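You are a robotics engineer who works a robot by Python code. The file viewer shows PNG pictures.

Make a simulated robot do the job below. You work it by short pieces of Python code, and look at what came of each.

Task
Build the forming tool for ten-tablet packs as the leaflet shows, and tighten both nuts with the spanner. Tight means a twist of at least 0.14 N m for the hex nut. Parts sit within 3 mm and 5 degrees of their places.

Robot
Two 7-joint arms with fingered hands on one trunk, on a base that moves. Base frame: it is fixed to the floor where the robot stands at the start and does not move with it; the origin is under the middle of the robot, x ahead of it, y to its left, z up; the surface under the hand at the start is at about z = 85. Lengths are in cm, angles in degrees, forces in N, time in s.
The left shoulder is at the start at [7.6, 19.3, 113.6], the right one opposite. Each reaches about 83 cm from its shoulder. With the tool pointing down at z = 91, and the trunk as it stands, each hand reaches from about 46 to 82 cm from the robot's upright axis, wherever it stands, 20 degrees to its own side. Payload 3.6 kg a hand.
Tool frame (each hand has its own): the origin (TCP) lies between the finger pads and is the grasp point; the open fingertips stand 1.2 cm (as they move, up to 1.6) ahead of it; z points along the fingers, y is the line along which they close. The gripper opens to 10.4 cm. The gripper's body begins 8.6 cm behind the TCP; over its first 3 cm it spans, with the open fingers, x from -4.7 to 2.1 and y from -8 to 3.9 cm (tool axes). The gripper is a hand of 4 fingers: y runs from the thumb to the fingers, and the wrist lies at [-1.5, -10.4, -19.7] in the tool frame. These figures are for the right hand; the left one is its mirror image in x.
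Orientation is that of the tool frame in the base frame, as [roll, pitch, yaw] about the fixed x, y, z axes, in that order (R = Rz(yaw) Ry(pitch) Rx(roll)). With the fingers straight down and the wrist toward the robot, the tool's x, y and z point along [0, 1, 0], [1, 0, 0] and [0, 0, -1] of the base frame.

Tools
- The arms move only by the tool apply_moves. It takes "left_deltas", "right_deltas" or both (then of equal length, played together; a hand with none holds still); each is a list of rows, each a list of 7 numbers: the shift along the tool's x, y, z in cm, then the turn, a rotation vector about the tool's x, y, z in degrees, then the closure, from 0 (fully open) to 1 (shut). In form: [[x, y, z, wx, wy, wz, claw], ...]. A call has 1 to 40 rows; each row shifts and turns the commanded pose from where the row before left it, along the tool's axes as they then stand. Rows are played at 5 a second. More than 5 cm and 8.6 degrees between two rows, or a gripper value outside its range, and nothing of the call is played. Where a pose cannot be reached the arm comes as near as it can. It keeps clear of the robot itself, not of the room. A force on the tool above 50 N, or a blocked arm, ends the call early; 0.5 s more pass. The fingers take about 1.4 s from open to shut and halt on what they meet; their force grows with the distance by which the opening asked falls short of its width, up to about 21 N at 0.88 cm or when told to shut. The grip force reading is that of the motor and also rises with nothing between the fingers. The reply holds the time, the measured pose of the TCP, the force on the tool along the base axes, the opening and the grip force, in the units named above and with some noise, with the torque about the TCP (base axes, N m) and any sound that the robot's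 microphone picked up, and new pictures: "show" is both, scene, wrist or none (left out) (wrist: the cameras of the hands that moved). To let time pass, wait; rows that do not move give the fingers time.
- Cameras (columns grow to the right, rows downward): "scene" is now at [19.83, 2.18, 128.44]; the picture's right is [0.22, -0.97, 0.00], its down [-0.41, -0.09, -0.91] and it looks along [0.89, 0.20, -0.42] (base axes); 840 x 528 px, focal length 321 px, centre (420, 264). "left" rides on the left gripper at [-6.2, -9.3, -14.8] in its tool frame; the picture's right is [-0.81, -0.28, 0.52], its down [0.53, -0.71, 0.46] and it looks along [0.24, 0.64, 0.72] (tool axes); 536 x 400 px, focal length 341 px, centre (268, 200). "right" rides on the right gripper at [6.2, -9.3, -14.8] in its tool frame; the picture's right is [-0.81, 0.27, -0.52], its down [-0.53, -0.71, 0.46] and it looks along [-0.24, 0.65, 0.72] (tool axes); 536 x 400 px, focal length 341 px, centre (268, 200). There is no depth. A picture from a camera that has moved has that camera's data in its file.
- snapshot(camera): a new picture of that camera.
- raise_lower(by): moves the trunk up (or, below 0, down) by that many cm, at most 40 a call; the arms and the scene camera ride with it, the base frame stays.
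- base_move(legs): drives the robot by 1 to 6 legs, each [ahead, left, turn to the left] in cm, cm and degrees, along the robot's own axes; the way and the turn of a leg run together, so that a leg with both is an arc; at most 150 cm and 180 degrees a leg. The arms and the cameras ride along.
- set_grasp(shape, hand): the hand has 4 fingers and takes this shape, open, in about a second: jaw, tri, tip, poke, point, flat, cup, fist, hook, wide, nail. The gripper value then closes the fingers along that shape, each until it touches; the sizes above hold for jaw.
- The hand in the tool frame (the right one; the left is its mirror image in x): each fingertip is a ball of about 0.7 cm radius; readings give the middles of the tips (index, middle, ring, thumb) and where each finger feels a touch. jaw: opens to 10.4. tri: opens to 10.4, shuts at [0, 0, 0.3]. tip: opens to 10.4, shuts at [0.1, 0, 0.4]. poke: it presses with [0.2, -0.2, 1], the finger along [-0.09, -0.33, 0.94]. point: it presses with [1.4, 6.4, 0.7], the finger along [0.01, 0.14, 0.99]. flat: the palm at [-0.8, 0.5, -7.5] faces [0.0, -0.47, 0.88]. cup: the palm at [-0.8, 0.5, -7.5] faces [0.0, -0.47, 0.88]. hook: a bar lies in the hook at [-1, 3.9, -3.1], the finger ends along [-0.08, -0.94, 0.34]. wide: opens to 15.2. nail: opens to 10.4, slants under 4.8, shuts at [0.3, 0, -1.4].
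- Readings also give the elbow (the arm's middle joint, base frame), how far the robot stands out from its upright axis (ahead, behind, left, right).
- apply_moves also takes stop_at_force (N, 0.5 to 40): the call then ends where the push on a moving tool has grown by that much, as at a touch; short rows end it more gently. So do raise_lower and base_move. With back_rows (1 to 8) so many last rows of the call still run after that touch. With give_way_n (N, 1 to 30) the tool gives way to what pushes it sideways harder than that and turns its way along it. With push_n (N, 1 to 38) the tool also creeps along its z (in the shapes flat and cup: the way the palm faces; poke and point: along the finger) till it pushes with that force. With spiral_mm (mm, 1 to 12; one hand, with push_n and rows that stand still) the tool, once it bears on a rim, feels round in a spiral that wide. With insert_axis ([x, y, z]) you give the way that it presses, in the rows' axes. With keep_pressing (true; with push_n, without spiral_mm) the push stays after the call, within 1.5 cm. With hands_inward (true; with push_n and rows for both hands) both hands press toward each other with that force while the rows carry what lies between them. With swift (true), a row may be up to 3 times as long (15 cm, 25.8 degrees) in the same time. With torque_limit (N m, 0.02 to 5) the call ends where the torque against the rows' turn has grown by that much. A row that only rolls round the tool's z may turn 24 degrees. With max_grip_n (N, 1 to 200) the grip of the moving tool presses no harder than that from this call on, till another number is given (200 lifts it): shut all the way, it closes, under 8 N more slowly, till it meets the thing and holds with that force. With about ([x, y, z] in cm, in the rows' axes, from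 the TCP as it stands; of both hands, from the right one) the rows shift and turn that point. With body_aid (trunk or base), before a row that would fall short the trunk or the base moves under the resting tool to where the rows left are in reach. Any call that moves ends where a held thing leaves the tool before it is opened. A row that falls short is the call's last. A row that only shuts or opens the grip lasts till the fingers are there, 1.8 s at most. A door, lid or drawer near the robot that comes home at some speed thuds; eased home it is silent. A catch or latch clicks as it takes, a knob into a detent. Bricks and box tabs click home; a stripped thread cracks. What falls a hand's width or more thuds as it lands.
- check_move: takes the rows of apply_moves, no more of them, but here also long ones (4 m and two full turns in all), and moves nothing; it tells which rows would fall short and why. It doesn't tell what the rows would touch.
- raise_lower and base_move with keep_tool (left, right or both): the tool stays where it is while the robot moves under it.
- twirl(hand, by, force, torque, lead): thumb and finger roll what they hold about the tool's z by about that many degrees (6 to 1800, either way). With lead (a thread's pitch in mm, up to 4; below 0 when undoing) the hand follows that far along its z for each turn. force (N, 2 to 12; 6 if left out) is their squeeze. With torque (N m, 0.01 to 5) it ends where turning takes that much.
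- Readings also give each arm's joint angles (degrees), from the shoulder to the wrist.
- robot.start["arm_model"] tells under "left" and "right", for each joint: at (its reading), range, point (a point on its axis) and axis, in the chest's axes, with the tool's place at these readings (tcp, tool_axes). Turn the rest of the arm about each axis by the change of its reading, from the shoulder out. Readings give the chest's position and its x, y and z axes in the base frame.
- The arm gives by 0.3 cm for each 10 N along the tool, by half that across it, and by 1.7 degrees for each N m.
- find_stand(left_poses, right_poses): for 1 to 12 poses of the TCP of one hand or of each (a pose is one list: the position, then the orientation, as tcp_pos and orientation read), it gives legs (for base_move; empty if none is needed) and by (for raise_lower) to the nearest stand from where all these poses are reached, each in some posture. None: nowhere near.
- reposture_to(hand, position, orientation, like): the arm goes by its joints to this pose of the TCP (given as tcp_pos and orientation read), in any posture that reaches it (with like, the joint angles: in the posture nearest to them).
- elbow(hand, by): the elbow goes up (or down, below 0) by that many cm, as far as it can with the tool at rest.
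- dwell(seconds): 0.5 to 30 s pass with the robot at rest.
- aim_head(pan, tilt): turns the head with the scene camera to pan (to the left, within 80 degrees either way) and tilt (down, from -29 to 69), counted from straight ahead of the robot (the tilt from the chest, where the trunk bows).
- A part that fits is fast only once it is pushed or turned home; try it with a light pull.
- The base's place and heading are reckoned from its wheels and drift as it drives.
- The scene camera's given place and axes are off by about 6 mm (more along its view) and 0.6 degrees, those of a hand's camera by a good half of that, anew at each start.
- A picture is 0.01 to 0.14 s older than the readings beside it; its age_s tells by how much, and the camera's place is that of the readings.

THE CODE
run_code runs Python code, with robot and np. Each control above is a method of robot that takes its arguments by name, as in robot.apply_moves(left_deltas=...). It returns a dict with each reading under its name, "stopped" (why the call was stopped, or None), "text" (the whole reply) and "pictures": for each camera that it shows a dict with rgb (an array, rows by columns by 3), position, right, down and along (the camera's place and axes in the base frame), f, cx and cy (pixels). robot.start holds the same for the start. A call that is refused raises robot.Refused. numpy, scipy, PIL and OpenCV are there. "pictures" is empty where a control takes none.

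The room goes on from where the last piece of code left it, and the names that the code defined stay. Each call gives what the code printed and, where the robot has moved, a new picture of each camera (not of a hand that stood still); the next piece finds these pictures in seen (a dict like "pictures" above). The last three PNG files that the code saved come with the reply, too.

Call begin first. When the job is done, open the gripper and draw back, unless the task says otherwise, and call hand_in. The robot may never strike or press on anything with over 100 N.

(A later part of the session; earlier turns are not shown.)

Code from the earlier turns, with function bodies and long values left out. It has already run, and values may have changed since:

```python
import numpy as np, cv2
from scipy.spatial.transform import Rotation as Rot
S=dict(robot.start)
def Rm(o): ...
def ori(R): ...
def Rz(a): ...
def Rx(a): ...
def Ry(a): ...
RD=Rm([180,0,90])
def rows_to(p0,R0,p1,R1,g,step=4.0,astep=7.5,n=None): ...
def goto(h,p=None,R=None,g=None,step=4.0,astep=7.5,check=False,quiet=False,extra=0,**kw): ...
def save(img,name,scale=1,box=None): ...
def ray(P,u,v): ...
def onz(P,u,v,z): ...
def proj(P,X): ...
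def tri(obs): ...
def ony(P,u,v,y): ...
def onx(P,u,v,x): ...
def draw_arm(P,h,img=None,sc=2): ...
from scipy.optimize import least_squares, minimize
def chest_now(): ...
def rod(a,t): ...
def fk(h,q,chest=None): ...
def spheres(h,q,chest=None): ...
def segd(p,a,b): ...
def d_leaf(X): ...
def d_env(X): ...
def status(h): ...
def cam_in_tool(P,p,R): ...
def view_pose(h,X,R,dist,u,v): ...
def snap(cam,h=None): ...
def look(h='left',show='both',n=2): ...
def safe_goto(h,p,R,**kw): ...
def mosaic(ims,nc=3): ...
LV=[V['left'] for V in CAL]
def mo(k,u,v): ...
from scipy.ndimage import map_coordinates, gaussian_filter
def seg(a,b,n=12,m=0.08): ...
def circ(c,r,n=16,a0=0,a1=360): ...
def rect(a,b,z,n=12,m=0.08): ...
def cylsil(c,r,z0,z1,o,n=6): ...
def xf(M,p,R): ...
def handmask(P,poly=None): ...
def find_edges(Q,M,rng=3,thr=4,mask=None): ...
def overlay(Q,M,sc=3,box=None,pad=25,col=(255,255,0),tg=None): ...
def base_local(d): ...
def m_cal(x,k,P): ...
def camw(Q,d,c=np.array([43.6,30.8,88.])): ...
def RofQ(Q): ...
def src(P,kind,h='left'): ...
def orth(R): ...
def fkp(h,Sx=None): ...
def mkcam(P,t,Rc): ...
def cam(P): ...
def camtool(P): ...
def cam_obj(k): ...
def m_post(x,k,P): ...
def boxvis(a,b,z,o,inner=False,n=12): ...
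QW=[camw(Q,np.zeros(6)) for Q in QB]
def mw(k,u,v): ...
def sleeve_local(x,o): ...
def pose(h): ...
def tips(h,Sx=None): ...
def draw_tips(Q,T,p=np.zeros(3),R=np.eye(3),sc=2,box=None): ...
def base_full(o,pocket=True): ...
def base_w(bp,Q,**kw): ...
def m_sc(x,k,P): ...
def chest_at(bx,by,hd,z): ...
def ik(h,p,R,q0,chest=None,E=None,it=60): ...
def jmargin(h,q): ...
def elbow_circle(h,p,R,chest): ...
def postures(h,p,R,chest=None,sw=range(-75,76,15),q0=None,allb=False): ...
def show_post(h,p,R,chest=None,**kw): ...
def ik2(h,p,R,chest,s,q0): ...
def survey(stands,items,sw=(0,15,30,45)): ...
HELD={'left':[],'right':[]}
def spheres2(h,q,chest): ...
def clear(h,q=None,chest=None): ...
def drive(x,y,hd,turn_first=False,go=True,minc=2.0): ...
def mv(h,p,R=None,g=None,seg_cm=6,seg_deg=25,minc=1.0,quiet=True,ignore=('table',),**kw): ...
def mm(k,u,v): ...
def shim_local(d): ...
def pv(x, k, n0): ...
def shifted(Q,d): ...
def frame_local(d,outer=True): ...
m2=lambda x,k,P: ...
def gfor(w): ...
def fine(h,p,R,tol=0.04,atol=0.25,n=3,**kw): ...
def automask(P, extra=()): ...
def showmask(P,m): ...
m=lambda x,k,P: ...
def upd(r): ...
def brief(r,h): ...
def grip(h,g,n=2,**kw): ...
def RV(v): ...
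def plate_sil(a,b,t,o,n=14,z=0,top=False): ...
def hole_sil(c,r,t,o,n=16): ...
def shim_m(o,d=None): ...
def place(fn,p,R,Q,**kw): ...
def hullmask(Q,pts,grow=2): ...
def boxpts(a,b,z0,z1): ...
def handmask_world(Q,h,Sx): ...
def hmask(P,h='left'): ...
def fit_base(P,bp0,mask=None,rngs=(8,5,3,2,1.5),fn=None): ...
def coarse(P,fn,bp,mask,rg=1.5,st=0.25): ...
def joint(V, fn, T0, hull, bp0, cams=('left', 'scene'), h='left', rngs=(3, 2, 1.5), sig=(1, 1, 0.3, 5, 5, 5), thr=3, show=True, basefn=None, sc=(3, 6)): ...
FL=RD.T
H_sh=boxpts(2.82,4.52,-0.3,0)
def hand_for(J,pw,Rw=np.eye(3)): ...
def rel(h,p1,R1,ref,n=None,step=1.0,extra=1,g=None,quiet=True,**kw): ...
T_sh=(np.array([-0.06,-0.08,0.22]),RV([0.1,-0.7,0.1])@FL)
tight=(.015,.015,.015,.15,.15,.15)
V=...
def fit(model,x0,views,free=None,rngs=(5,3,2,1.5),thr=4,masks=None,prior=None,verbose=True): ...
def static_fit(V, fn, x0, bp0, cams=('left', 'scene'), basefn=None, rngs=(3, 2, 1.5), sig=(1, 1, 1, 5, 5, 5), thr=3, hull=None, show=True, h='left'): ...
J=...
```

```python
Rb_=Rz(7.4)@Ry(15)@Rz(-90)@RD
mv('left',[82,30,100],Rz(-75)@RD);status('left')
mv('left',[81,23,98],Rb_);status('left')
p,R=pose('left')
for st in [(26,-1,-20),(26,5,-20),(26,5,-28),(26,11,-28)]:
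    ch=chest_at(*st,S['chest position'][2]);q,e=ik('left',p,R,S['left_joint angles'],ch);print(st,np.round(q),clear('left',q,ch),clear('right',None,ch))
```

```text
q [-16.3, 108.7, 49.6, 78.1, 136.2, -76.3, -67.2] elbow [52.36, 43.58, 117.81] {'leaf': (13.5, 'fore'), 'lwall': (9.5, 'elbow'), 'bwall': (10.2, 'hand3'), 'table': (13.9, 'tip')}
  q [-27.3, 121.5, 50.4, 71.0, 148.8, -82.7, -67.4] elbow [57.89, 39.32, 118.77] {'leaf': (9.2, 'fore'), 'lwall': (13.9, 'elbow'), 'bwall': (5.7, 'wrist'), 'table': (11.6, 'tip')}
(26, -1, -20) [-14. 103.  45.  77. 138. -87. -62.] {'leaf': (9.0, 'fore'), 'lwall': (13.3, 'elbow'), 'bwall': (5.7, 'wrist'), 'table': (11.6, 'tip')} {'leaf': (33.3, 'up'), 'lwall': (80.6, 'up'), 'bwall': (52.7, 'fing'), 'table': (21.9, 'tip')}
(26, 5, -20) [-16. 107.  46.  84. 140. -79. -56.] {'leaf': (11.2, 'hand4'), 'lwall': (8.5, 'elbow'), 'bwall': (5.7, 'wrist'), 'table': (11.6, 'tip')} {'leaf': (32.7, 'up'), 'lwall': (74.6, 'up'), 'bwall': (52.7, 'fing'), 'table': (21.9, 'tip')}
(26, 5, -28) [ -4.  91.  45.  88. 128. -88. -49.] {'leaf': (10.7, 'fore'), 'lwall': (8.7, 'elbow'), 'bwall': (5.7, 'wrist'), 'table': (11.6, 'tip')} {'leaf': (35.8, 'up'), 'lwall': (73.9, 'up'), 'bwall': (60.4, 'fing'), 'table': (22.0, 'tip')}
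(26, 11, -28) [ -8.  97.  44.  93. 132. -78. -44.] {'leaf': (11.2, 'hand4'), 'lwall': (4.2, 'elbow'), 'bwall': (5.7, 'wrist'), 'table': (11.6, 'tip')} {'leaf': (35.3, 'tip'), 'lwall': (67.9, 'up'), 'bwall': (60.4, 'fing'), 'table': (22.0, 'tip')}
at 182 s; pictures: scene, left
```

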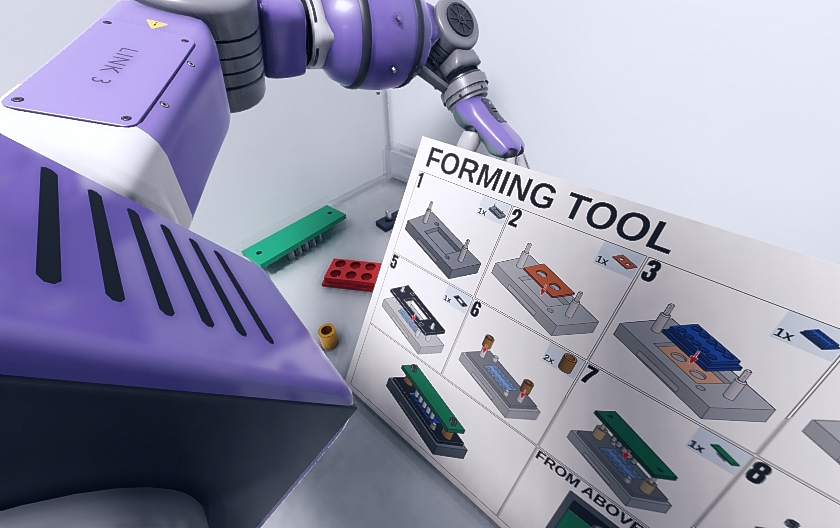

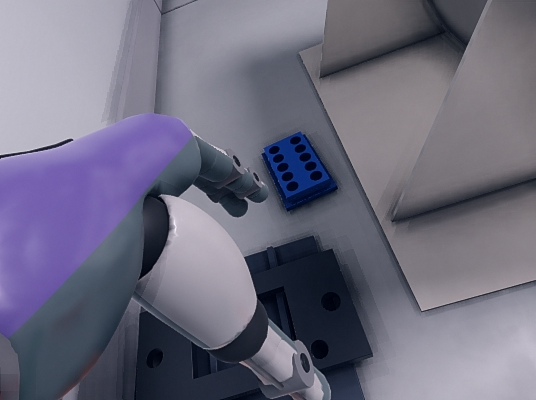

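```python
def shift_base(x,y,hd,keep='left'):
    bx,by,h0=S['robot x, y, heading'];legs=[]
    if abs(hd-h0)>0.7:legs.append([0,0,float(hd-h0)])
    else:hd=h0
    d=Rz(-hd)@np.array([x-bx,y-by,0])
    if np.linalg.norm(d)>0.5:legs.append([float(d[0]),float(d[1]),0])
    r=upd(robot.base_move(legs=legs,keep_tool=keep));print('base',r['robot x, y, heading'],r['stopped'],pose('left')[0]);status('left');return r
BV=[look(show='wrist')['left']]
shift_base(25.5,3,-27)
mv('left',[80,17,95],Rb_);status('left')
if min(clear('left').values())[0]>3: shift_base(25.5,11,-27)
BV.append(look(show='wrist')['left']);save(BV[-1],'a.png',2.5)
```

```text
base [25.43, 3.27, -26.2] None [80.74 23.69 98.07]
  q [-7.5, 92.9, 46.8, 84.2, 130.1, -88.5, -52.7] elbow [58.21, 42.93, 112.96] {'leaf': (10.4, 'fore'), 'lwall': (9.9, 'elbow'), 'bwall': (6.1, 'wrist'), 'table': (11.7, 'tip')}
  q [-11.9, 97.5, 42.8, 93.2, 132.9, -74.8, -48.9] elbow [59.87, 41.98, 114.01] {'leaf': (6.4, 'hand4'), 'lwall': (11.1, 'elbow'), 'bwall': (6.8, 'wrist'), 'table': (8.6, 'tip')}
base [25.67, 11.08, -27.1] None [80.04 17.14 94.89]
  q [-15.8, 106.6, 42.5, 97.0, 137.1, -63.7, -44.1] elbow [63.28, 46.56, 116.83] {'leaf': (6.8, 'hand4'), 'lwall': (6.6, 'elbow'), 'bwall': (6.5, 'wrist'), 'table': (8.5, 'tip')}
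at 192 s; pictures: scene, right, left, a.png
```

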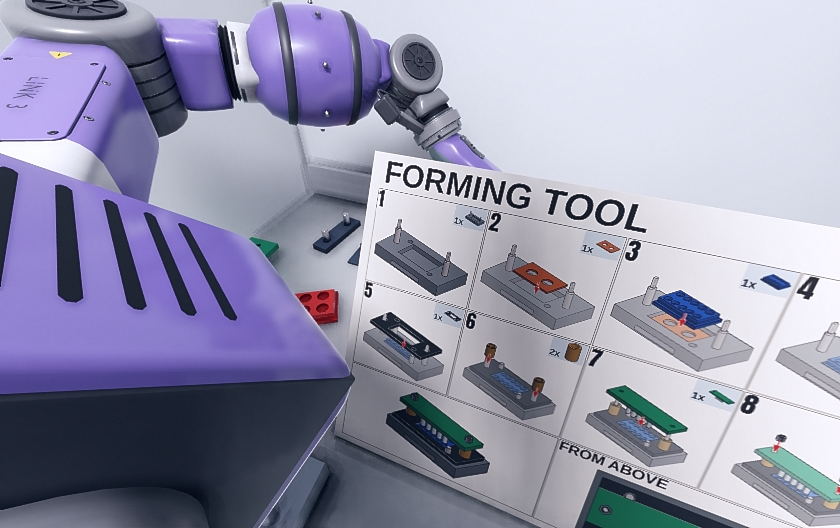

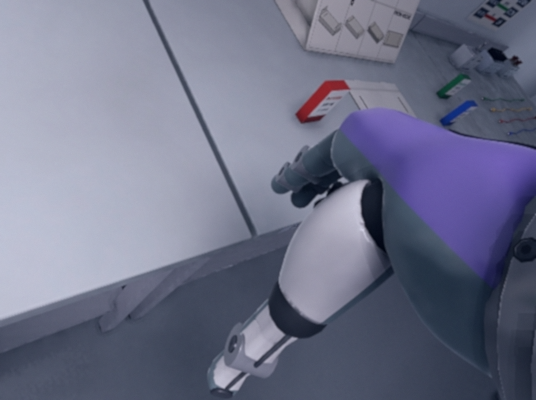

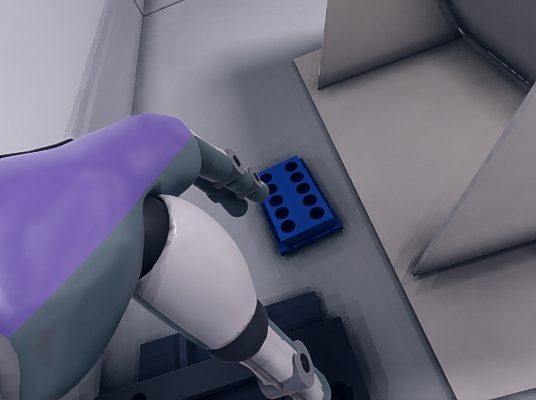

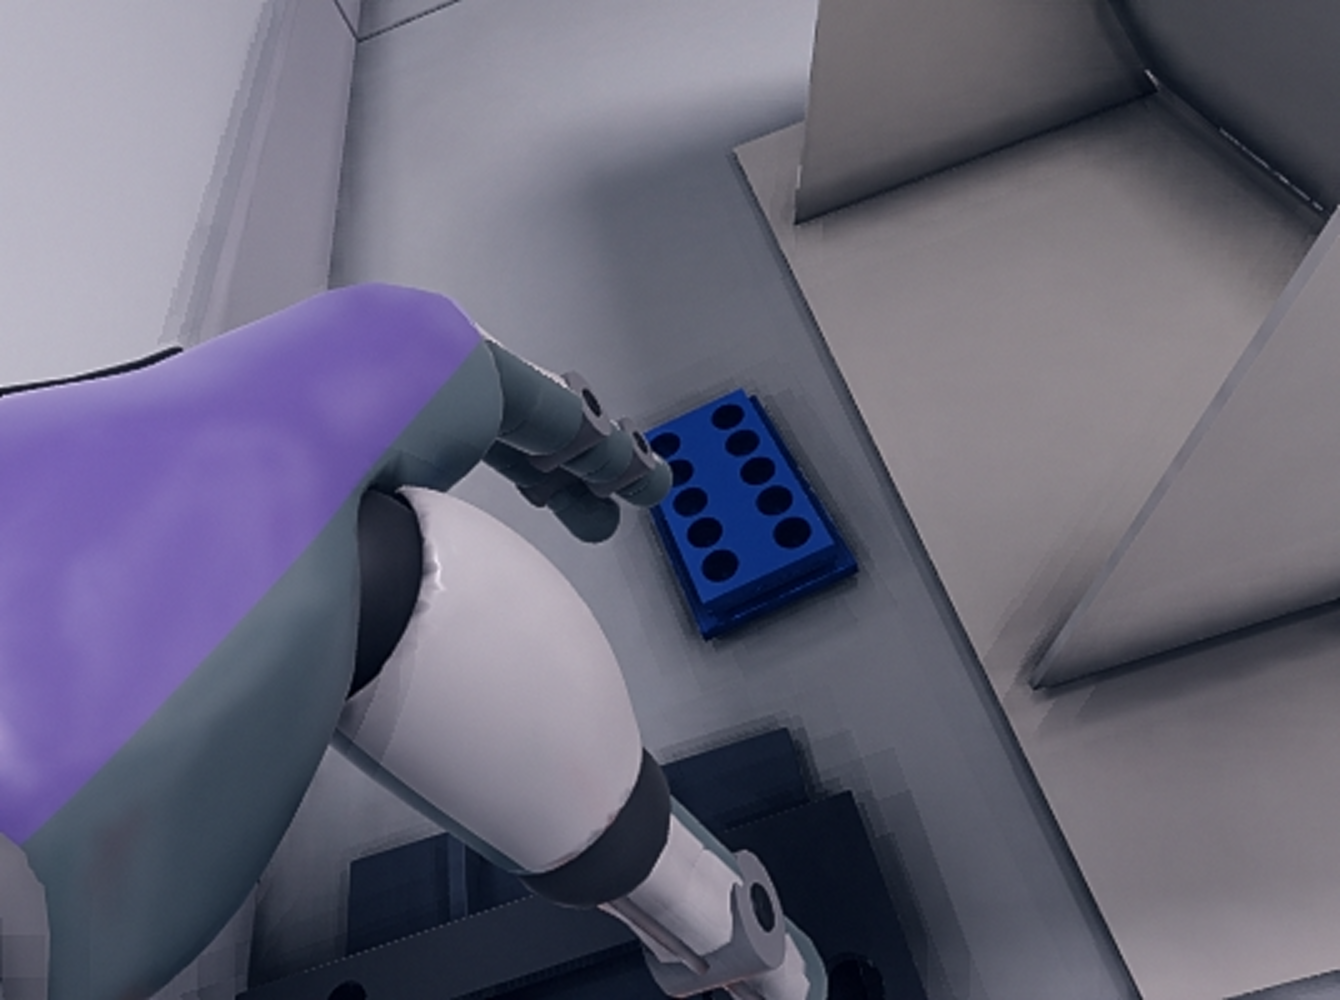

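```python
Q=cam(BV[-1]);print('plate corner',onz(Q,735/2.5,150/2.5,85.2),'rib1',onz(Q,797/2.5,222/2.5,85.2),'rib2',onz(Q,1036/2.5,686/2.5,85.2));print('rib2 upper',ony(Q,1338/2.5,210/2.5,onz(Q,1036/2.5,686/2.5,85.2)[1]))
Q=cam(seen['scene']|{'cam':'scene'});print('leaf corner',ony(Q,376,151,22.7),onz(Q,334,435,85))
BV=BV[-1:]
for p in [[81.5,12,94],[80.5,8,93.5]]:
    if mv('left',p,Rb_,seg_cm=3): status('left');BV.append(look(show='wrist')['left'])
save(mosaic([cv2.resize(P['rgb'][120:400,220:460],None,fx=2.7,fy=2.7,interpolation=cv2.INTER_CUBIC) for P in BV]),'a.png')
```

```text
plate corner [ 73.03 -17.66  85.2 ] rib1 [71.69 -9.65 85.2 ] rib2 [71.24 15.62 85.2 ]
rib2 upper [ 67.31  15.62 100.28]
leaf corner [ 66.37  22.7  112.2 ] [53.08 23.59 85.  ]
  q [-22.0, 116.0, 44.2, 94.1, 141.4, -56.3, -43.7] elbow [66.07, 42.36, 118.84] {'leaf': (6.9, 'fore'), 'lwall': (10.5, 'elbow'), 'bwall': (5.4, 'wrist'), 'table': (7.6, 'tip')}
  q [-24.3, 120.5, 45.1, 96.1, 142.0, -50.2, -40.4] elbow [67.18, 40.59, 119.48] {'leaf': (5.1, 'fore'), 'lwall': (12.6, 'elbow'), 'bwall': (6.3, 'wrist'), 'table': (7.0, 'tip')}
at 195 s; pictures: scene, left, a.png
```

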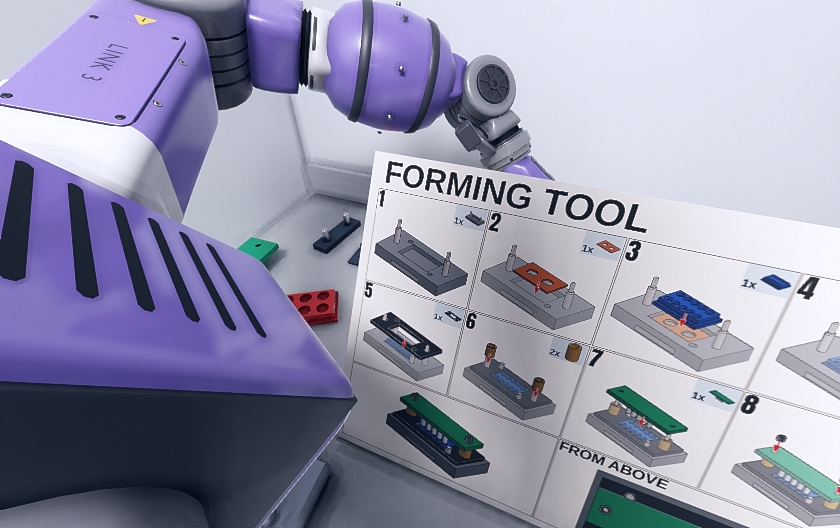

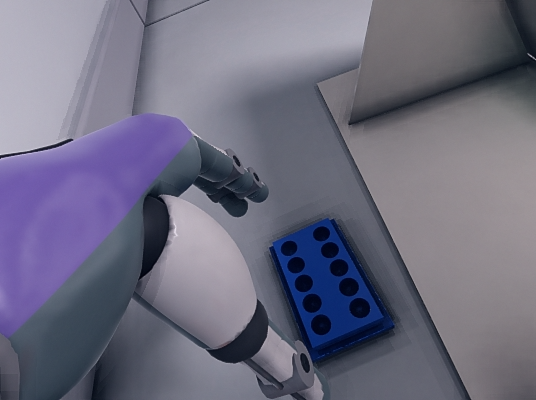

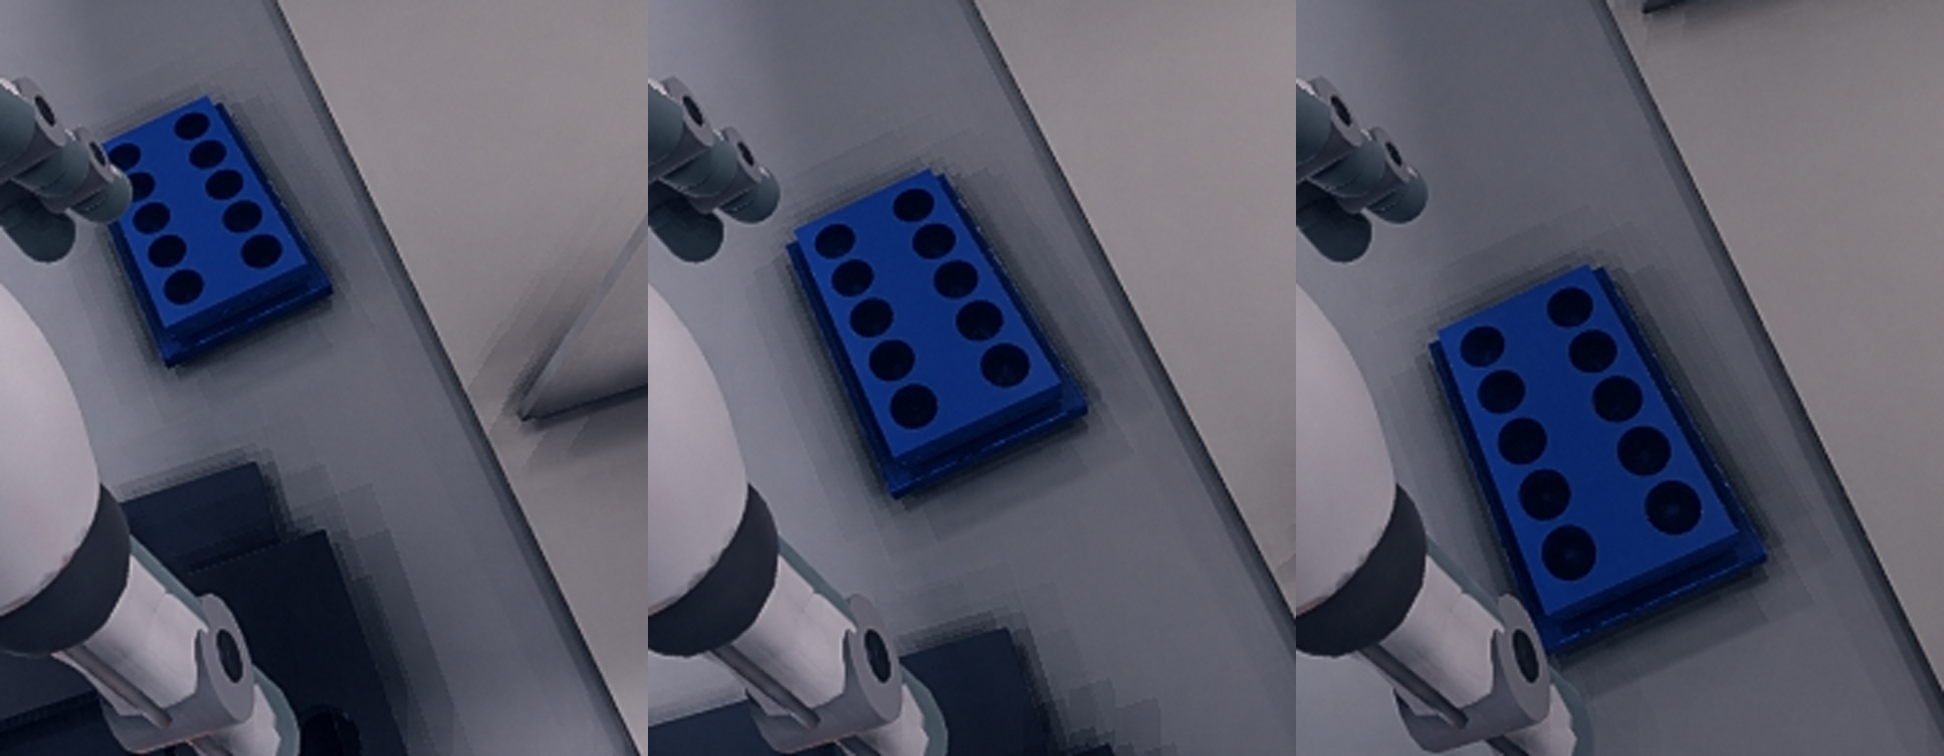

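```python
def bm(k,u,v): return (cam(BV[k]),220+(u-648*k)/2.7,120+v/2.7)
A=tri([bm(0,191,125),bm(1,913,205),bm(2,1569,307)])[0];B=tri([bm(0,260,251),bm(1,1005,364),bm(2,1673,507)])[0];C=tri([bm(0,183,286),bm(1,913,405),bm(2,1568,553)])[0];print(A,B,C)
def blue_top(d):
    a,b,hx,hp,hr=d[:5]
    return np.vstack([rect(a,b,0,12)]+[circ([sx*hx,i*hp,0],hr,10) for sx in(1,-1) for i in range(-2,3)])
def blue_fl(d,o):
    fa,fb,z1,z0=d[5:9]
    return plate_sil(fa,fb,z1-z0,o,10,z=z1)
c=(A+C)/2;a=np.degrees(np.arctan2((B-A)[1],(B-A)[0]))-90
def m(x,k,P):
    Q=shifted(cam(P),pv(x,k,13));return Q,place(lambda o:np.vstack([blue_top(x[4:13]),blue_fl(x[4:13],o)]),x[:3],Rz(x[3]),Q)
x0=[*c,a,2.35,4.1,np.linalg.norm(B-C)/2,np.linalg.norm(A-B)/4,0.6,2.82,4.52,-1.3,-2.2]+[0]*9
xb=fit(m,x0,BV,masks=[automask(P) for P in BV],rngs=(3,2,1.5),prior=lambda x:0.4*np.r_[x[13:]/0.05,(x[9]-2.82)/0.03,(x[10]-4.52)/0.03,(x[2]+x[12]-85)/0.05]);print(np.round(xb,3))
save(mosaic([overlay(*m(xb,k,BV[k]),sc=4,pad=10) for k in range(3)]),'a.png')
```

```text
[77.57  2.2  86.27] [76.59  8.44 86.28] [79.31  8.87 86.3 ]
n [151, 180, 179] med [0.07 0.05 0.06]
[78.42  5.95 86.98  8.89  2.38  4.15  1.34  1.53  0.63  2.86  4.58 -1.3  -1.97 -0.02 -0.13  0.05 -0.02  0.05 -0.05  0.04  0.07 -0.02]
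at 195 s; pictures: a.png
```

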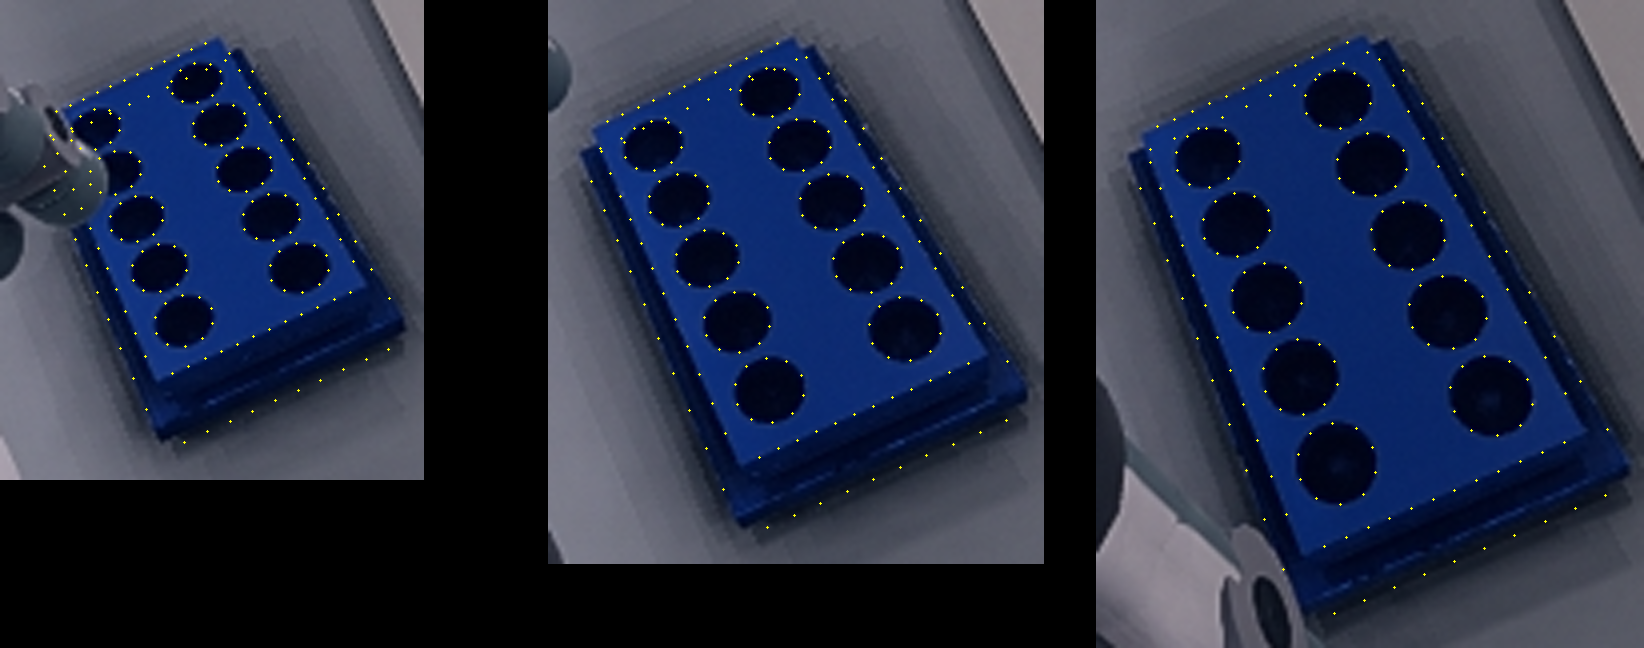

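```python
cs=[tri([(QW[2],260+u/4,v/4),(QW[3],180+u2/4,(v2-560)/4)]) for (u,v),(u2,v2) in [((538,197),(470,713)),((573,310),(566,798)),((575,365),(578,853)),((957,213),(846,613))]]
for c in cs:print(c)
d=cs[3][0]-cs[2][0];a=np.degrees(np.arctan2(d[1],d[0]))-90;c=cs[2][0]+Rz(a)@[-2.85,4.55,0]
if np.linalg.norm(c[:2]-[65.8,35.8])>3:c=cs[2][0]+Rz(a)@[2.85,4.55,0]
print(c,a)
ks=[0,1,2,3,8,9,10,11]
def mr(x,k,P):
    Q=QW[ks[k]];return Q,place(lambda o:np.vstack([rect(x[4],x[5],0,12),plate_sil(x[6],x[7],x[8]-x[9],o,10,z=x[8]),boxvis(x[6],x[7],x[8],o,n=8)]),x[:3],Rz(x[3]),Q)
xr=fit(mr,[c[0],c[1],cs[1][0][2],a,2.4,4.2,2.85,4.55,-1.1,85-cs[1][0][2]],[LV[k] for k in ks],rngs=(4,3,2,1.5));print(xr)
save(mosaic([overlay(*mr(xr,k,None),sc=4,pad=8) for k in range(8)],4),'a.png')
```

```text
(array([65.91, 40.61, 86.67]), [array([-0.28,  0.69]), array([ 0.03, -0.72])])
(array([61.67, 38.01, 86.89]), [array([ 0.17, -0.4 ]), array([-0.02,  0.42])])
(array([61.24, 38.21, 85.17]), [array([-0.1 ,  0.24]), array([ 0.01, -0.25])])
(array([65.95, 30.43, 85.25]), [array([ 0.15, -0.29]), array([-0.04,  0.28])])
[66.03 35.79 85.17] -148.81090605316243
n [91, 100, 88, 70, 89, 93, 104, 93] med [0.12 0.21 0.26 0.14 0.18 0.22 0.26 0.36]
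[  66.22   35.89   86.64 -148.9     2.39    4.2     3.16    4.67   -1.33   -1.36]
at 195 s; pictures: a.png
```

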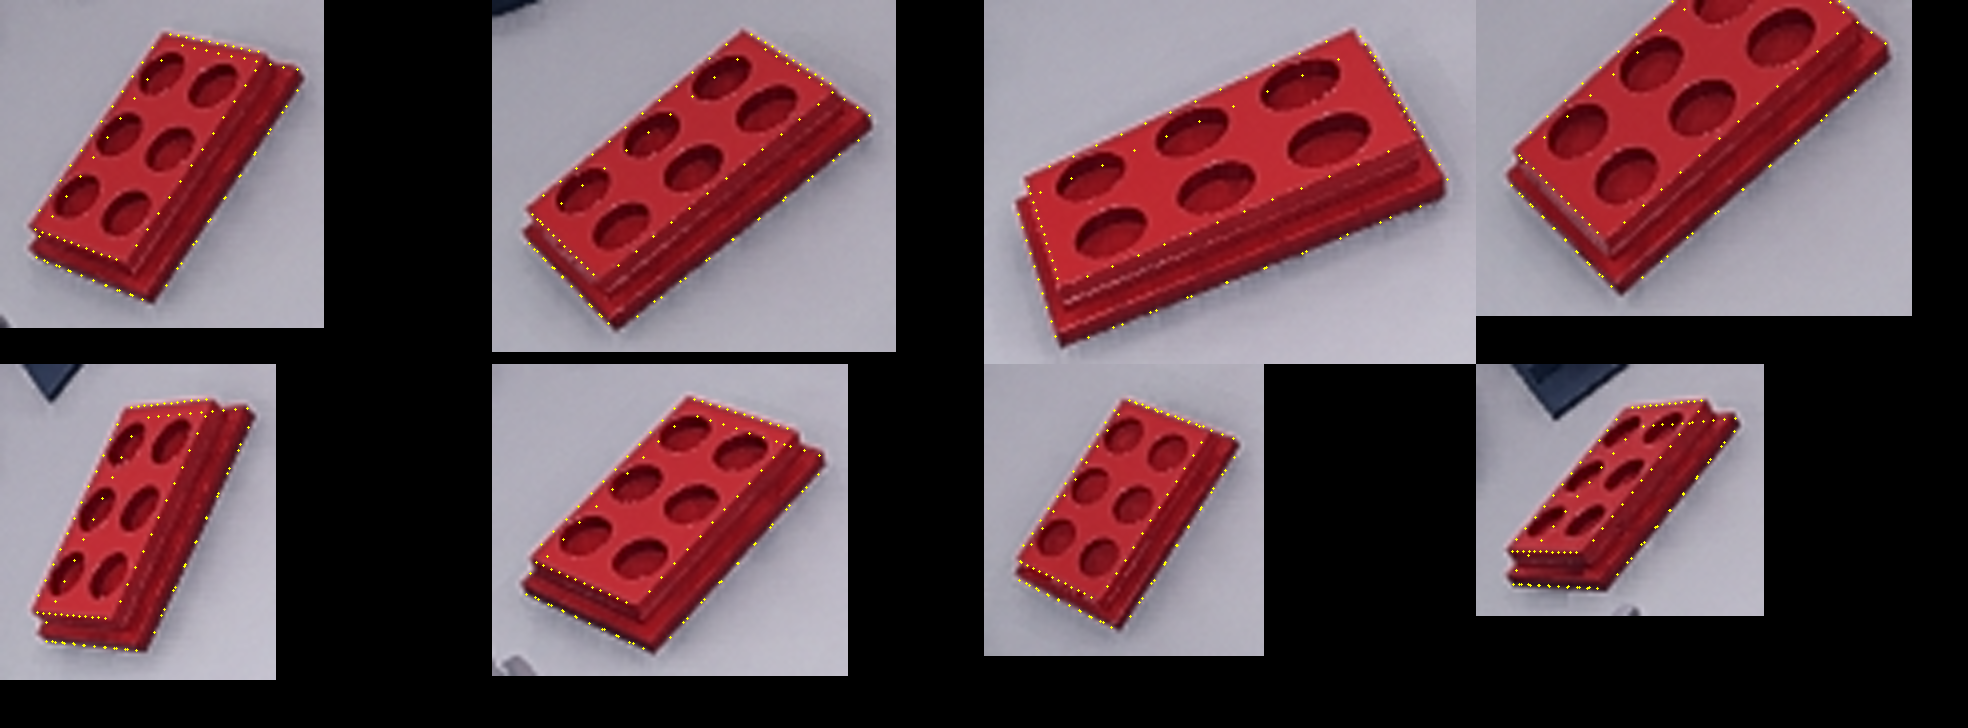

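```python
BLD=[2.40,4.19,1.35,1.545,0.635]
def blue_t(o): return blue_top(BLD)
def fit_world(P,fn,x0,rngs=(4,2,1.5),zs=0.1,mask=None,thr=4,show=None):
    m=lambda x,k,P:(cam(P),place(fn,x[:3],Rz(x[3]),cam(P)))
    mask=hmask(P) if mask is None else mask
    x=fit(m,x0,[P],masks=[mask],rngs=rngs,thr=thr,prior=lambda x:np.array([0.4*(x[2]-x0[2])/zs]));print('fit',x)
    if show: Q,M=m(x,0,P);save(overlay(Q,M,4,pad=30),show)
    return x
xb1=fit_world(BV[-1],blue_t,[xb[0],xb[1]-0.15,86.75,xb[3]])
Rb_=Rz(xb1[3])@Ry(15)@Rz(-90)@RD
pg=np.array([xb1[0],xb1[1],86.5])-Rb_@[0,0,0.33]
q,e=ik('left',pg,Rb_,S['left_joint angles']);print(pg,clear('left',q))
mv('left',pg+[0,0,4.5],Rb_,seg_cm=2,minc=2,g=gfor(9.7),stop_at_force=4);status('left')
P=look(show='wrist')['left'];xb2=fit_world(P,blue_t,xb1,show='a.png')
```

```text
n [148] med [0.07]
fit [78.39  5.78 86.8   8.88]
[78.47  5.79 86.82] {'leaf': (3.2, 'fore'), 'lwall': (14.2, 'elbow'), 'bwall': (8.6, 'wrist'), 'table': (0.4, 'tip')}
  q [-25.4, 122.5, 43.5, 101.1, 139.9, -43.1, -35.5] elbow [67.9, 39.65, 119.4] {'leaf': (3.3, 'fore'), 'lwall': (13.6, 'elbow'), 'bwall': (8.5, 'wrist'), 'table': (5.0, 'tip')}
n [12] med [0.36]
fit [78.46  5.6  86.84  6.92]
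at 198 s; pictures: scene, left, a.png
```

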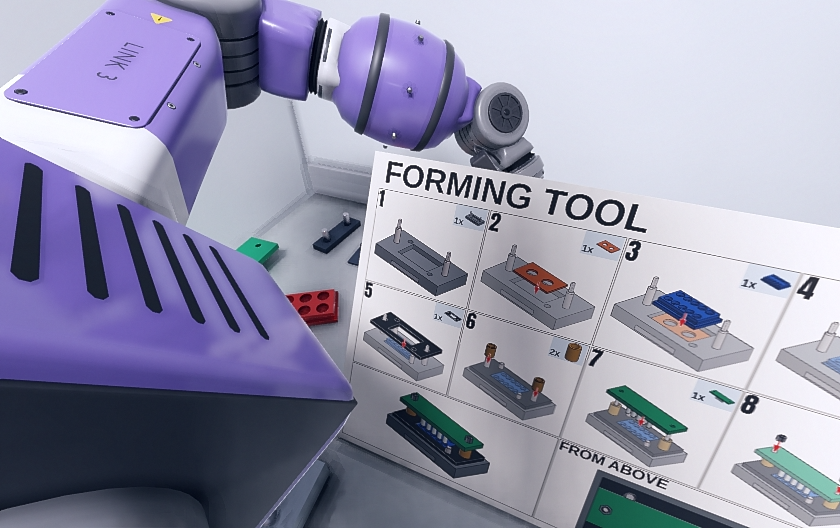

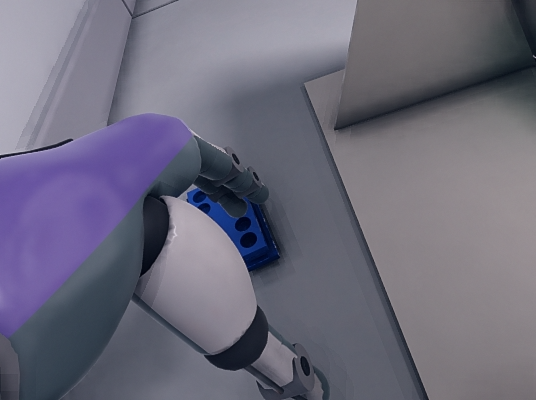

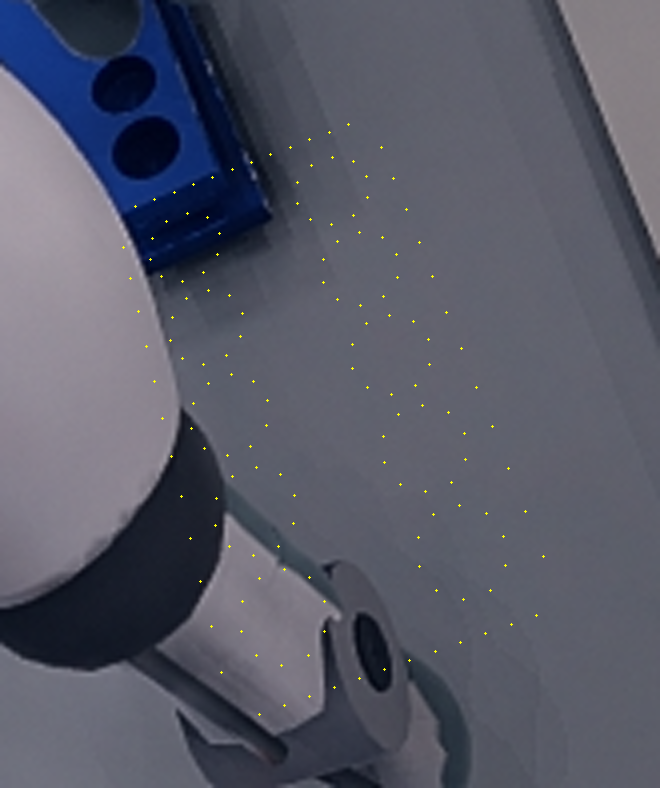

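```python
Q=cam(P);print(pose('left')[0],S['left_force'],S.get('left_touch'));print(S['text'][-600:])
print('plate corner',onz(Q,304,83,85.2),'rib',onz(Q,336,128,85.2))
print('holes',onz(Q,248.5,240,86.75),onz(Q,243,224,86.75),onz(Q,199,197,86.75),'corner',onz(Q,265,247,86.75))
mv('left',[83,6,93.5],Rb_,seg_cm=2,minc=2,stop_at_force=4);status('left')
P=look(show='wrist')['left'];save(P,'a.png',2.5)
```

```text
[78.5   5.79 91.32] [0.5, 0.1, 0.5] None
g: 10.37
right_grip_force: 0.1
right_shape: jaw
right_fingertips: [[0.54, 5.84, 0.23], [-1.11, 5.91, 0.35], [-2.81, 5.91, -0.06], [0.06, -5.88, 0.16]]
right_joint angles: [144.7, 114.3, -63.6, 133.9, -87.2, 101.2, -143.6]
right_elbow: [1.61, -31.06, 108.58]
left joints allow a turn about the tool's z of: [90.0, -40.0]
trunk travel left (down, up): [-34.4, 19.2]
robot x, y, heading: [25.67, 11.1, -27.1]
stands out: [56.9, 27.5, 52.2, 55.5]
chest position: [31.17, 8.22, 112.25]
chest axes: [[0.7562, -0.3849, -0.5291], [0.4537, 0.8912, 0.0], [0.4715, -0.2401, 0.8485]]
head pan, tilt: [50.0, 41.9]
plate corner [ 72.98 -17.96  85.2 ] rib [71.64 -9.74 85.2 ]
holes [80.65  0.53 86.75] [80.93 -1.   86.75] [84.52 -4.98 86.75] corner [79.51  1.47 86.75]
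  q [-28.8, 125.9, 48.3, 88.3, 144.8, -51.4, -41.7] elbow [68.97, 37.59, 119.17] {'leaf': (6.0, 'fore'), 'lwall': (15.4, 'elbow'), 'bwall': (3.9, 'wrist'), 'table': (7.2, 'tip')}
at 202 s; pictures: scene, left, a.png
```

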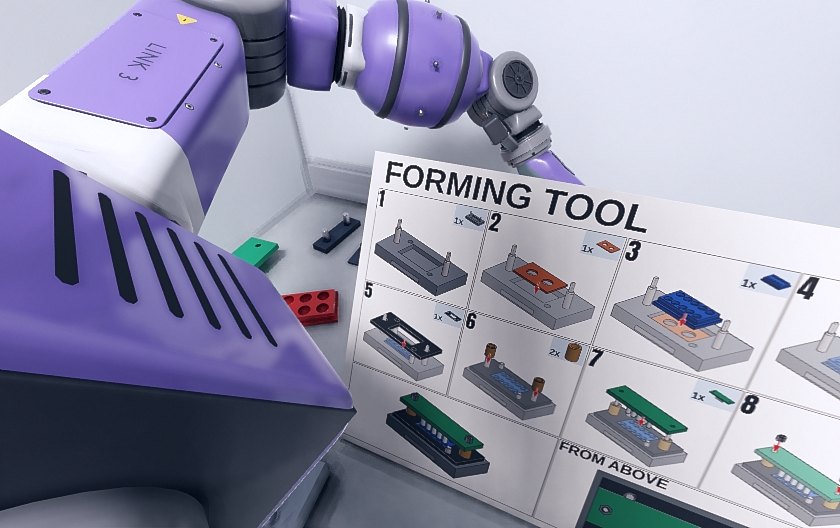

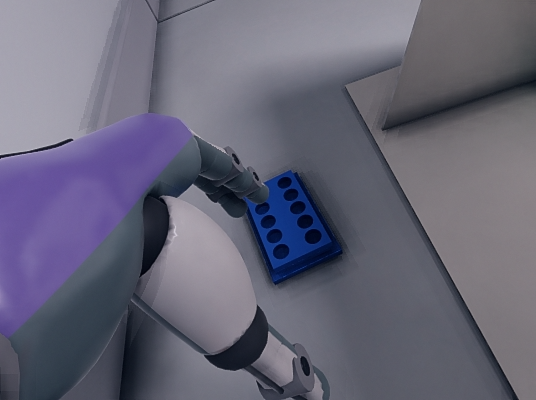

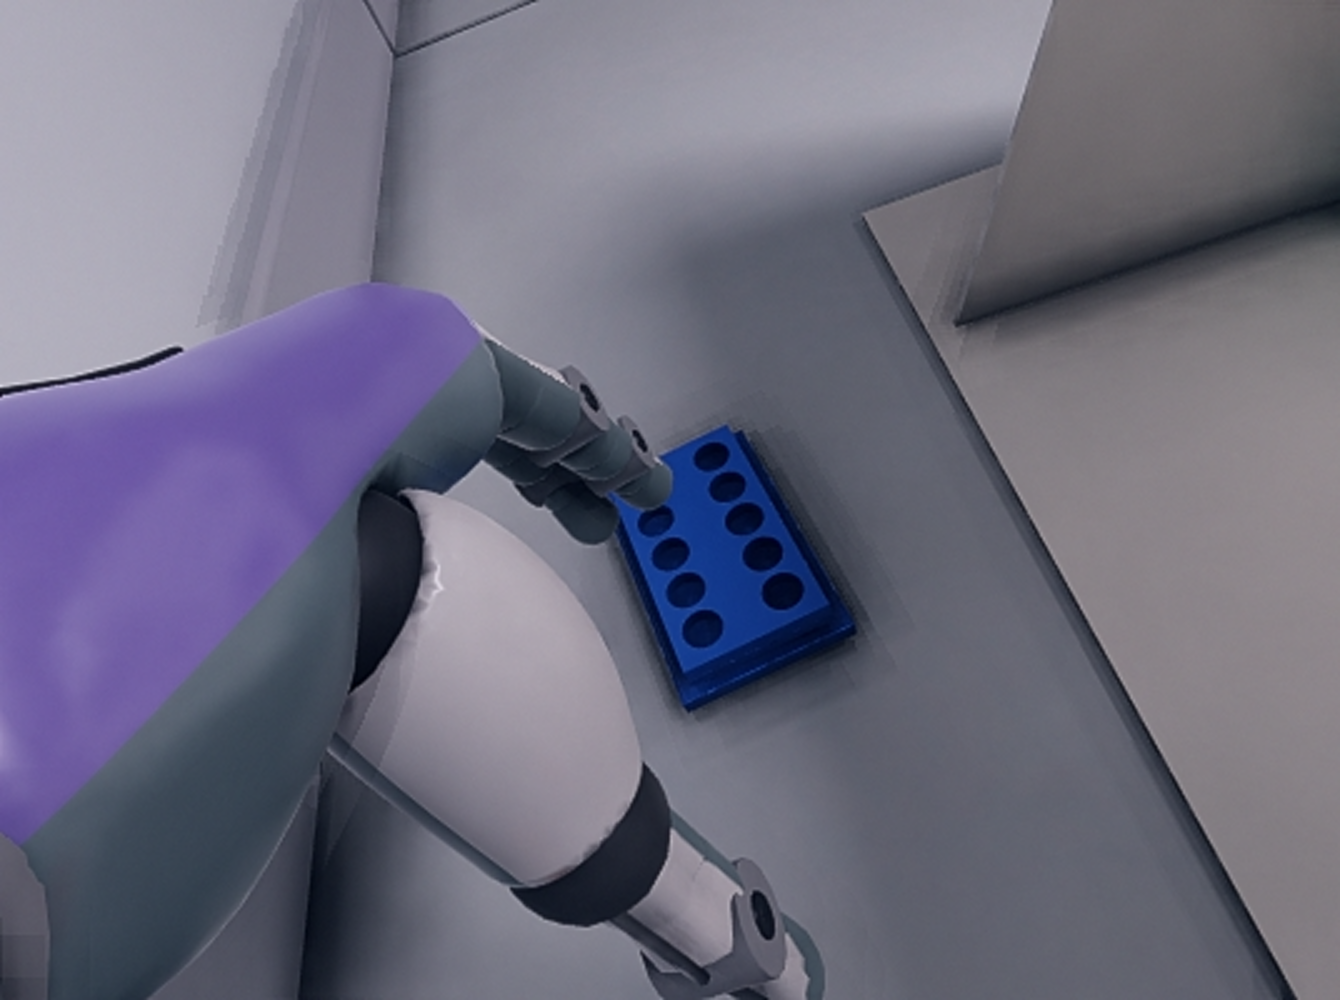

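```python
Q=cam(P);A=onz(Q,711/2.5,457/2.5,86.78);C=onz(Q,702/2.5,628/2.5,86.78);c=(A+C)/2
xb2=fit_world(P,blue_t,[c[0],c[1],86.78,8.9],show='a.png')
Qs=cam(look(show='scene')['scene']);print('leaf corner',onz(Qs,376,151,111.75),'bottom',onz(Qs,334,435,85.1))
print('back edge',onz(Q,394/2.5,55/2.5,85),onz(Q,372/2.5,280/2.5,85),onz(Q,303/2.5,990/2.5,85))
d_env0=d_env;OFF=np.array([0.0,1.0,0])
def d_env(X): return d_env0(X-OFF)
for st in [None,(26,15,-27),(26,15,-38),(25,19,-42)]:
  for zt in ([112.25] if st is None else [109,112.25]):
    ch=chest_now() if st is None else chest_at(*st,zt)
    for lean in [5,10,15]:
        R=Rz(xb2[3])@Ry(lean)@Rz(-90)@RD;pg=np.array([xb2[0],xb2[1],86.5])-R@[0,0,0.33];L=[]
        for s in (0,10,20,30,40):
            q=ik2('left',pg,R,ch,s,S['left_joint angles'])
            if q is not None:
                c=clear('left',q,ch);L.append((s,c['leaf'],c['bwall'][0],round(jmargin('left',q).min())))
        print(st,zt,lean,L)
p,R=pose('left');Cc=elbow_circle('left',p,R,chest_now());print('swivel now',min(range(-30,60),key=lambda s:np.linalg.norm(Cc(s)-np.array(S['left_elbow']))))
```

```text
n [123] med [0.05]
fit [82.59 -2.29 86.84 11.03]
leaf corner [ 67.32  23.26 111.75] bottom [53.06 23.56 85.1 ]
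back edge [ 98.74 -55.97  85.  ] [ 98.07 -26.91  85.  ] [97.26  8.01 85.  ]
None 112.25 5 [(0, (2.9, 'up'), 7.4, 51), (10, (2.8, 'up'), 7.4, 12), (20, (2.6, 'up'), 7.4, 14), (30, (2.8, 'up'), 7.4, 10), (40, (3.5, 'up'), 7.4, 5)]
None 112.25 10 [(0, (2.5, 'up'), 6.4, 55), (10, (2.3, 'up'), 6.4, 11), (20, (2.1, 'up'), 6.4, 13), (30, (2.2, 'up'), 6.4, 9), (40, (2.8, 'up'), 6.4, 5)]
None 112.25 15 [(0, (2.0, 'up'), 4.8, 52), (10, (1.8, 'up'), 4.8, 10), (20, (1.5, 'up'), 4.8, 12), (30, (1.5, 'up'), 4.8, 9), (40, (2.0, 'up'), 4.8, 2)]
(26, 15, -27) 109 5 [(0, (3.6, 'up'), 7.4, 8), (10, (3.8, 'up'), 7.4, 12), (20, (3.4, 'up'), 7.4, 9), (30, (3.0, 'up'), 7.4, 5), (40, (3.1, 'up'), 7.4, 7)]
(26, 15, -27) 109 10 [(0, (3.3, 'up'), 6.4, 7), (10, (3.5, 'up'), 6.4, 11), (20, (3.1, 'up'), 6.4, 9), (30, (2.6, 'up'), 6.4, 5), (40, (2.5, 'up'), 6.4, 7)]
(26, 15, -27) 109 15 [(0, (3.0, 'up'), 4.8, 7), (10, (3.1, 'up'), 4.8, 10), (20, (2.7, 'up'), 4.8, 8), (30, (2.1, 'up'), 4.8, 4), (40, (1.8, 'up'), 4.8, 3)]
(26, 15, -27) 112.25 5 [(0, (4.0, 'up'), 7.4, 54), (10, (3.8, 'up'), 7.4, 11), (20, (3.5, 'up'), 7.4, 8), (30, (3.5, 'up'), 7.4, 5), (40, (3.9, 'up'), 7.4, 7)]
(26, 15, -27) 112.25 10 [(0, (3.7, 'up'), 6.4, 55), (10, (3.5, 'up'), 6.4, 10), (20, (3.1, 'up'), 6.4, 8), (30, (3.0, 'up'), 6.4, 4), (40, (3.2, 'up'), 6.4, 8)]
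(26, 15, -27) 112.25 15 [(0, (3.3, 'up'), 4.8, 53), (10, (3.0, 'up'), 4.8, 9), (20, (2.6, 'up'), 4.8, 7), (30, (2.4, 'up'), 4.8, 3), (40, (2.5, 'up'), 4.8, 2)]
(26, 15, -38) 109 5 [(0, (2.4, 'up'), 7.4, 7), (10, (2.5, 'up'), 7.4, 23), (20, (2.4, 'up'), 7.4, 26), (30, (2.4, 'up'), 7.4, 20), (40, (2.6, 'up'), 7.4, 14)]
(26, 15, -38) 109 10 [(0, (2.2, 'up'), 6.4, 6), (10, (2.2, 'up'), 6.4, 21), (20, (2.2, 'up'), 6.4, 25), (30, (2.1, 'up'), 6.4, 20), (40, (2.2, 'up'), 6.4, 12)]
(26, 15, -38) 109 15 [(0, (1.9, 'up'), 4.8, 5), (10, (1.9, 'up'), 4.8, 20), (20, (1.8, 'up'), 4.8, 25), (30, (1.7, 'up'), 4.8, 20), (40, (1.6, 'up'), 4.8, 4)]
(26, 15, -38) 112.25 5 [(0, (2.7, 'up'), 7.4, 45), (10, (2.9, 'up'), 7.4, 14), (20, (2.8, 'up'), 7.4, 25), (30, (3.0, 'up'), 7.4, 20), (40, (3.5, 'up'), 7.4, 14)]
(26, 15, -38) 112.25 10 [(0, (2.5, 'up'), 6.4, 49), (10, (2.6, 'up'), 6.4, 13), (20, (2.6, 'up'), 6.4, 25), (30, (2.6, 'up'), 6.4, 20), (40, (3.1, 'up'), 6.4, 13)]
(26, 15, -38) 112.25 15 [(0, (2.2, 'up'), 4.8, 53), (10, (2.3, 'up'), 4.8, 11), (20, (2.2, 'up'), 4.8, 23), (30, (2.2, 'up'), 4.8, 20), (40, (2.5, 'up'), 4.8, 4)]
(25, 19, -42) 109 5 [(0, (3.4, 'up'), 7.4, 7), (10, (3.4, 'up'), 7.4, 22), (20, (3.3, 'up'), 7.4, 25), (30, (3.2, 'up'), 7.4, 20), (40, (3.2, 'up'), 7.4, 14)]
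(25, 19, -42) 109 10 [(0, (3.2, 'up'), 6.4, 6), (10, (3.2, 'up'), 6.4, 21), (20, (3.1, 'up'), 6.4, 25), (30, (2.9, 'up'), 6.4, 20), (40, (2.8, 'up'), 6.4, 13)]
(25, 19, -42) 109 15 [(0, (3.0, 'up'), 4.8, 5), (10, (2.9, 'up'), 4.8, 19), (20, (2.8, 'up'), 4.8, 24), (30, (2.5, 'up'), 4.8, 20), (40, (2.2, 'up'), 4.8, 4)]
(25, 19, -42) 112.25 5 [(0, (3.7, 'up'), 7.4, 48), (10, (3.8, 'up'), 7.4, 13), (20, (3.7, 'up'), 7.4, 25), (30, (3.7, 'up'), 7.4, 20), (40, (4.0, 'up'), 7.4, 14)]
(25, 19, -42) 112.25 10 [(0, (3.5, 'up'), 6.4, 53), (10, (3.5, 'up'), 6.4, 12), (20, (3.4, 'up'), 6.4, 24), (30, (3.3, 'up'), 6.4, 20), (40, (3.6, 'up'), 6.4, 13)]
(25, 19, -42) 112.25 15 [(0, (3.2, 'up'), 4.8, 56), (10, (3.2, 'up'), 4.8, 11), (20, (3.1, 'up'), 4.8, 22), (30, (2.9, 'up'), 4.8, 20), (40, (3.0, 'up'), 4.8, 4)]
swivel now 23
at 202 s; pictures: scene, a.png
```

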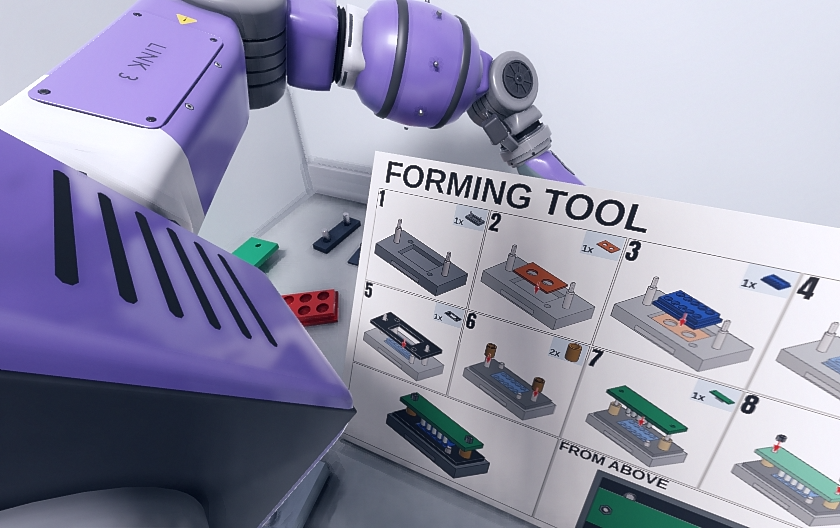

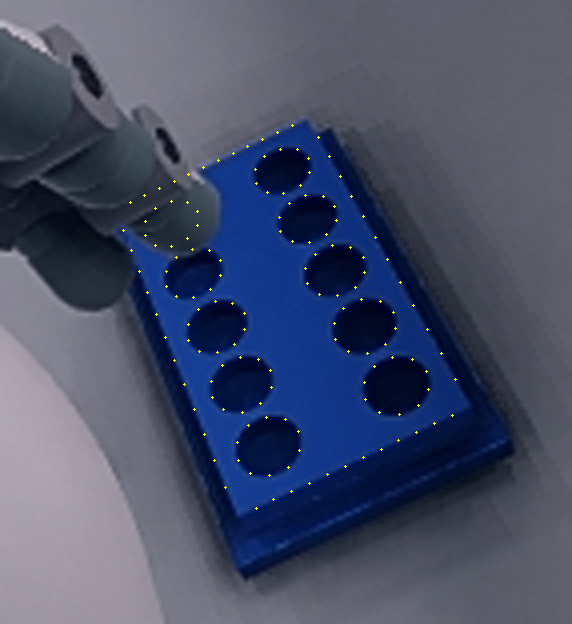

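```python
shift_base(25.8,15.5,-30)
P=look(show='wrist')['left'];xb3=fit_world(P,blue_t,xb2,rngs=(8,5,3,1.5))
Rb_=Rz(xb3[3])@Ry(3)@Rz(-90)@RD
pg=np.array([xb3[0],xb3[1],86.5])-Rb_@[0,0,0.33]
mv('left',pg+[0,0,5],Rb_,seg_cm=2,seg_deg=6,minc=2,stop_at_force=4);status('left')
V=look();P=V['left'];xb4=fit_world(P,blue_t,xb3,show='a.png');save(V['scene'],'b.png',2)
```

```text
base [25.71, 15.88, -29.8] None [83.    6.15 93.63]
  q [-28.9, 127.5, 48.2, 88.7, 144.1, -48.3, -37.8] elbow [70.58, 39.33, 119.72] {'leaf': (6.5, 'fore'), 'lwall': (14.9, 'elbow'), 'bwall': (4.1, 'wrist'), 'table': (7.3, 'tip')}
n [123] med [0.04]
fit [82.66 -2.06 86.9  11.22]
  q [-28.5, 139.9, 46.2, 93.2, 128.1, -31.1, -19.1] elbow [71.43, 33.07, 121.4] {'leaf': (4.2, 'fore'), 'lwall': (21.2, 'elbow'), 'bwall': (8.7, 'wrist'), 'table': (5.5, 'tip')}
n [134] med [0.14]
fit [82.6  -2.12 86.75 11.16]
at 211 s; pictures: scene, right, left, a.png, b.png
```

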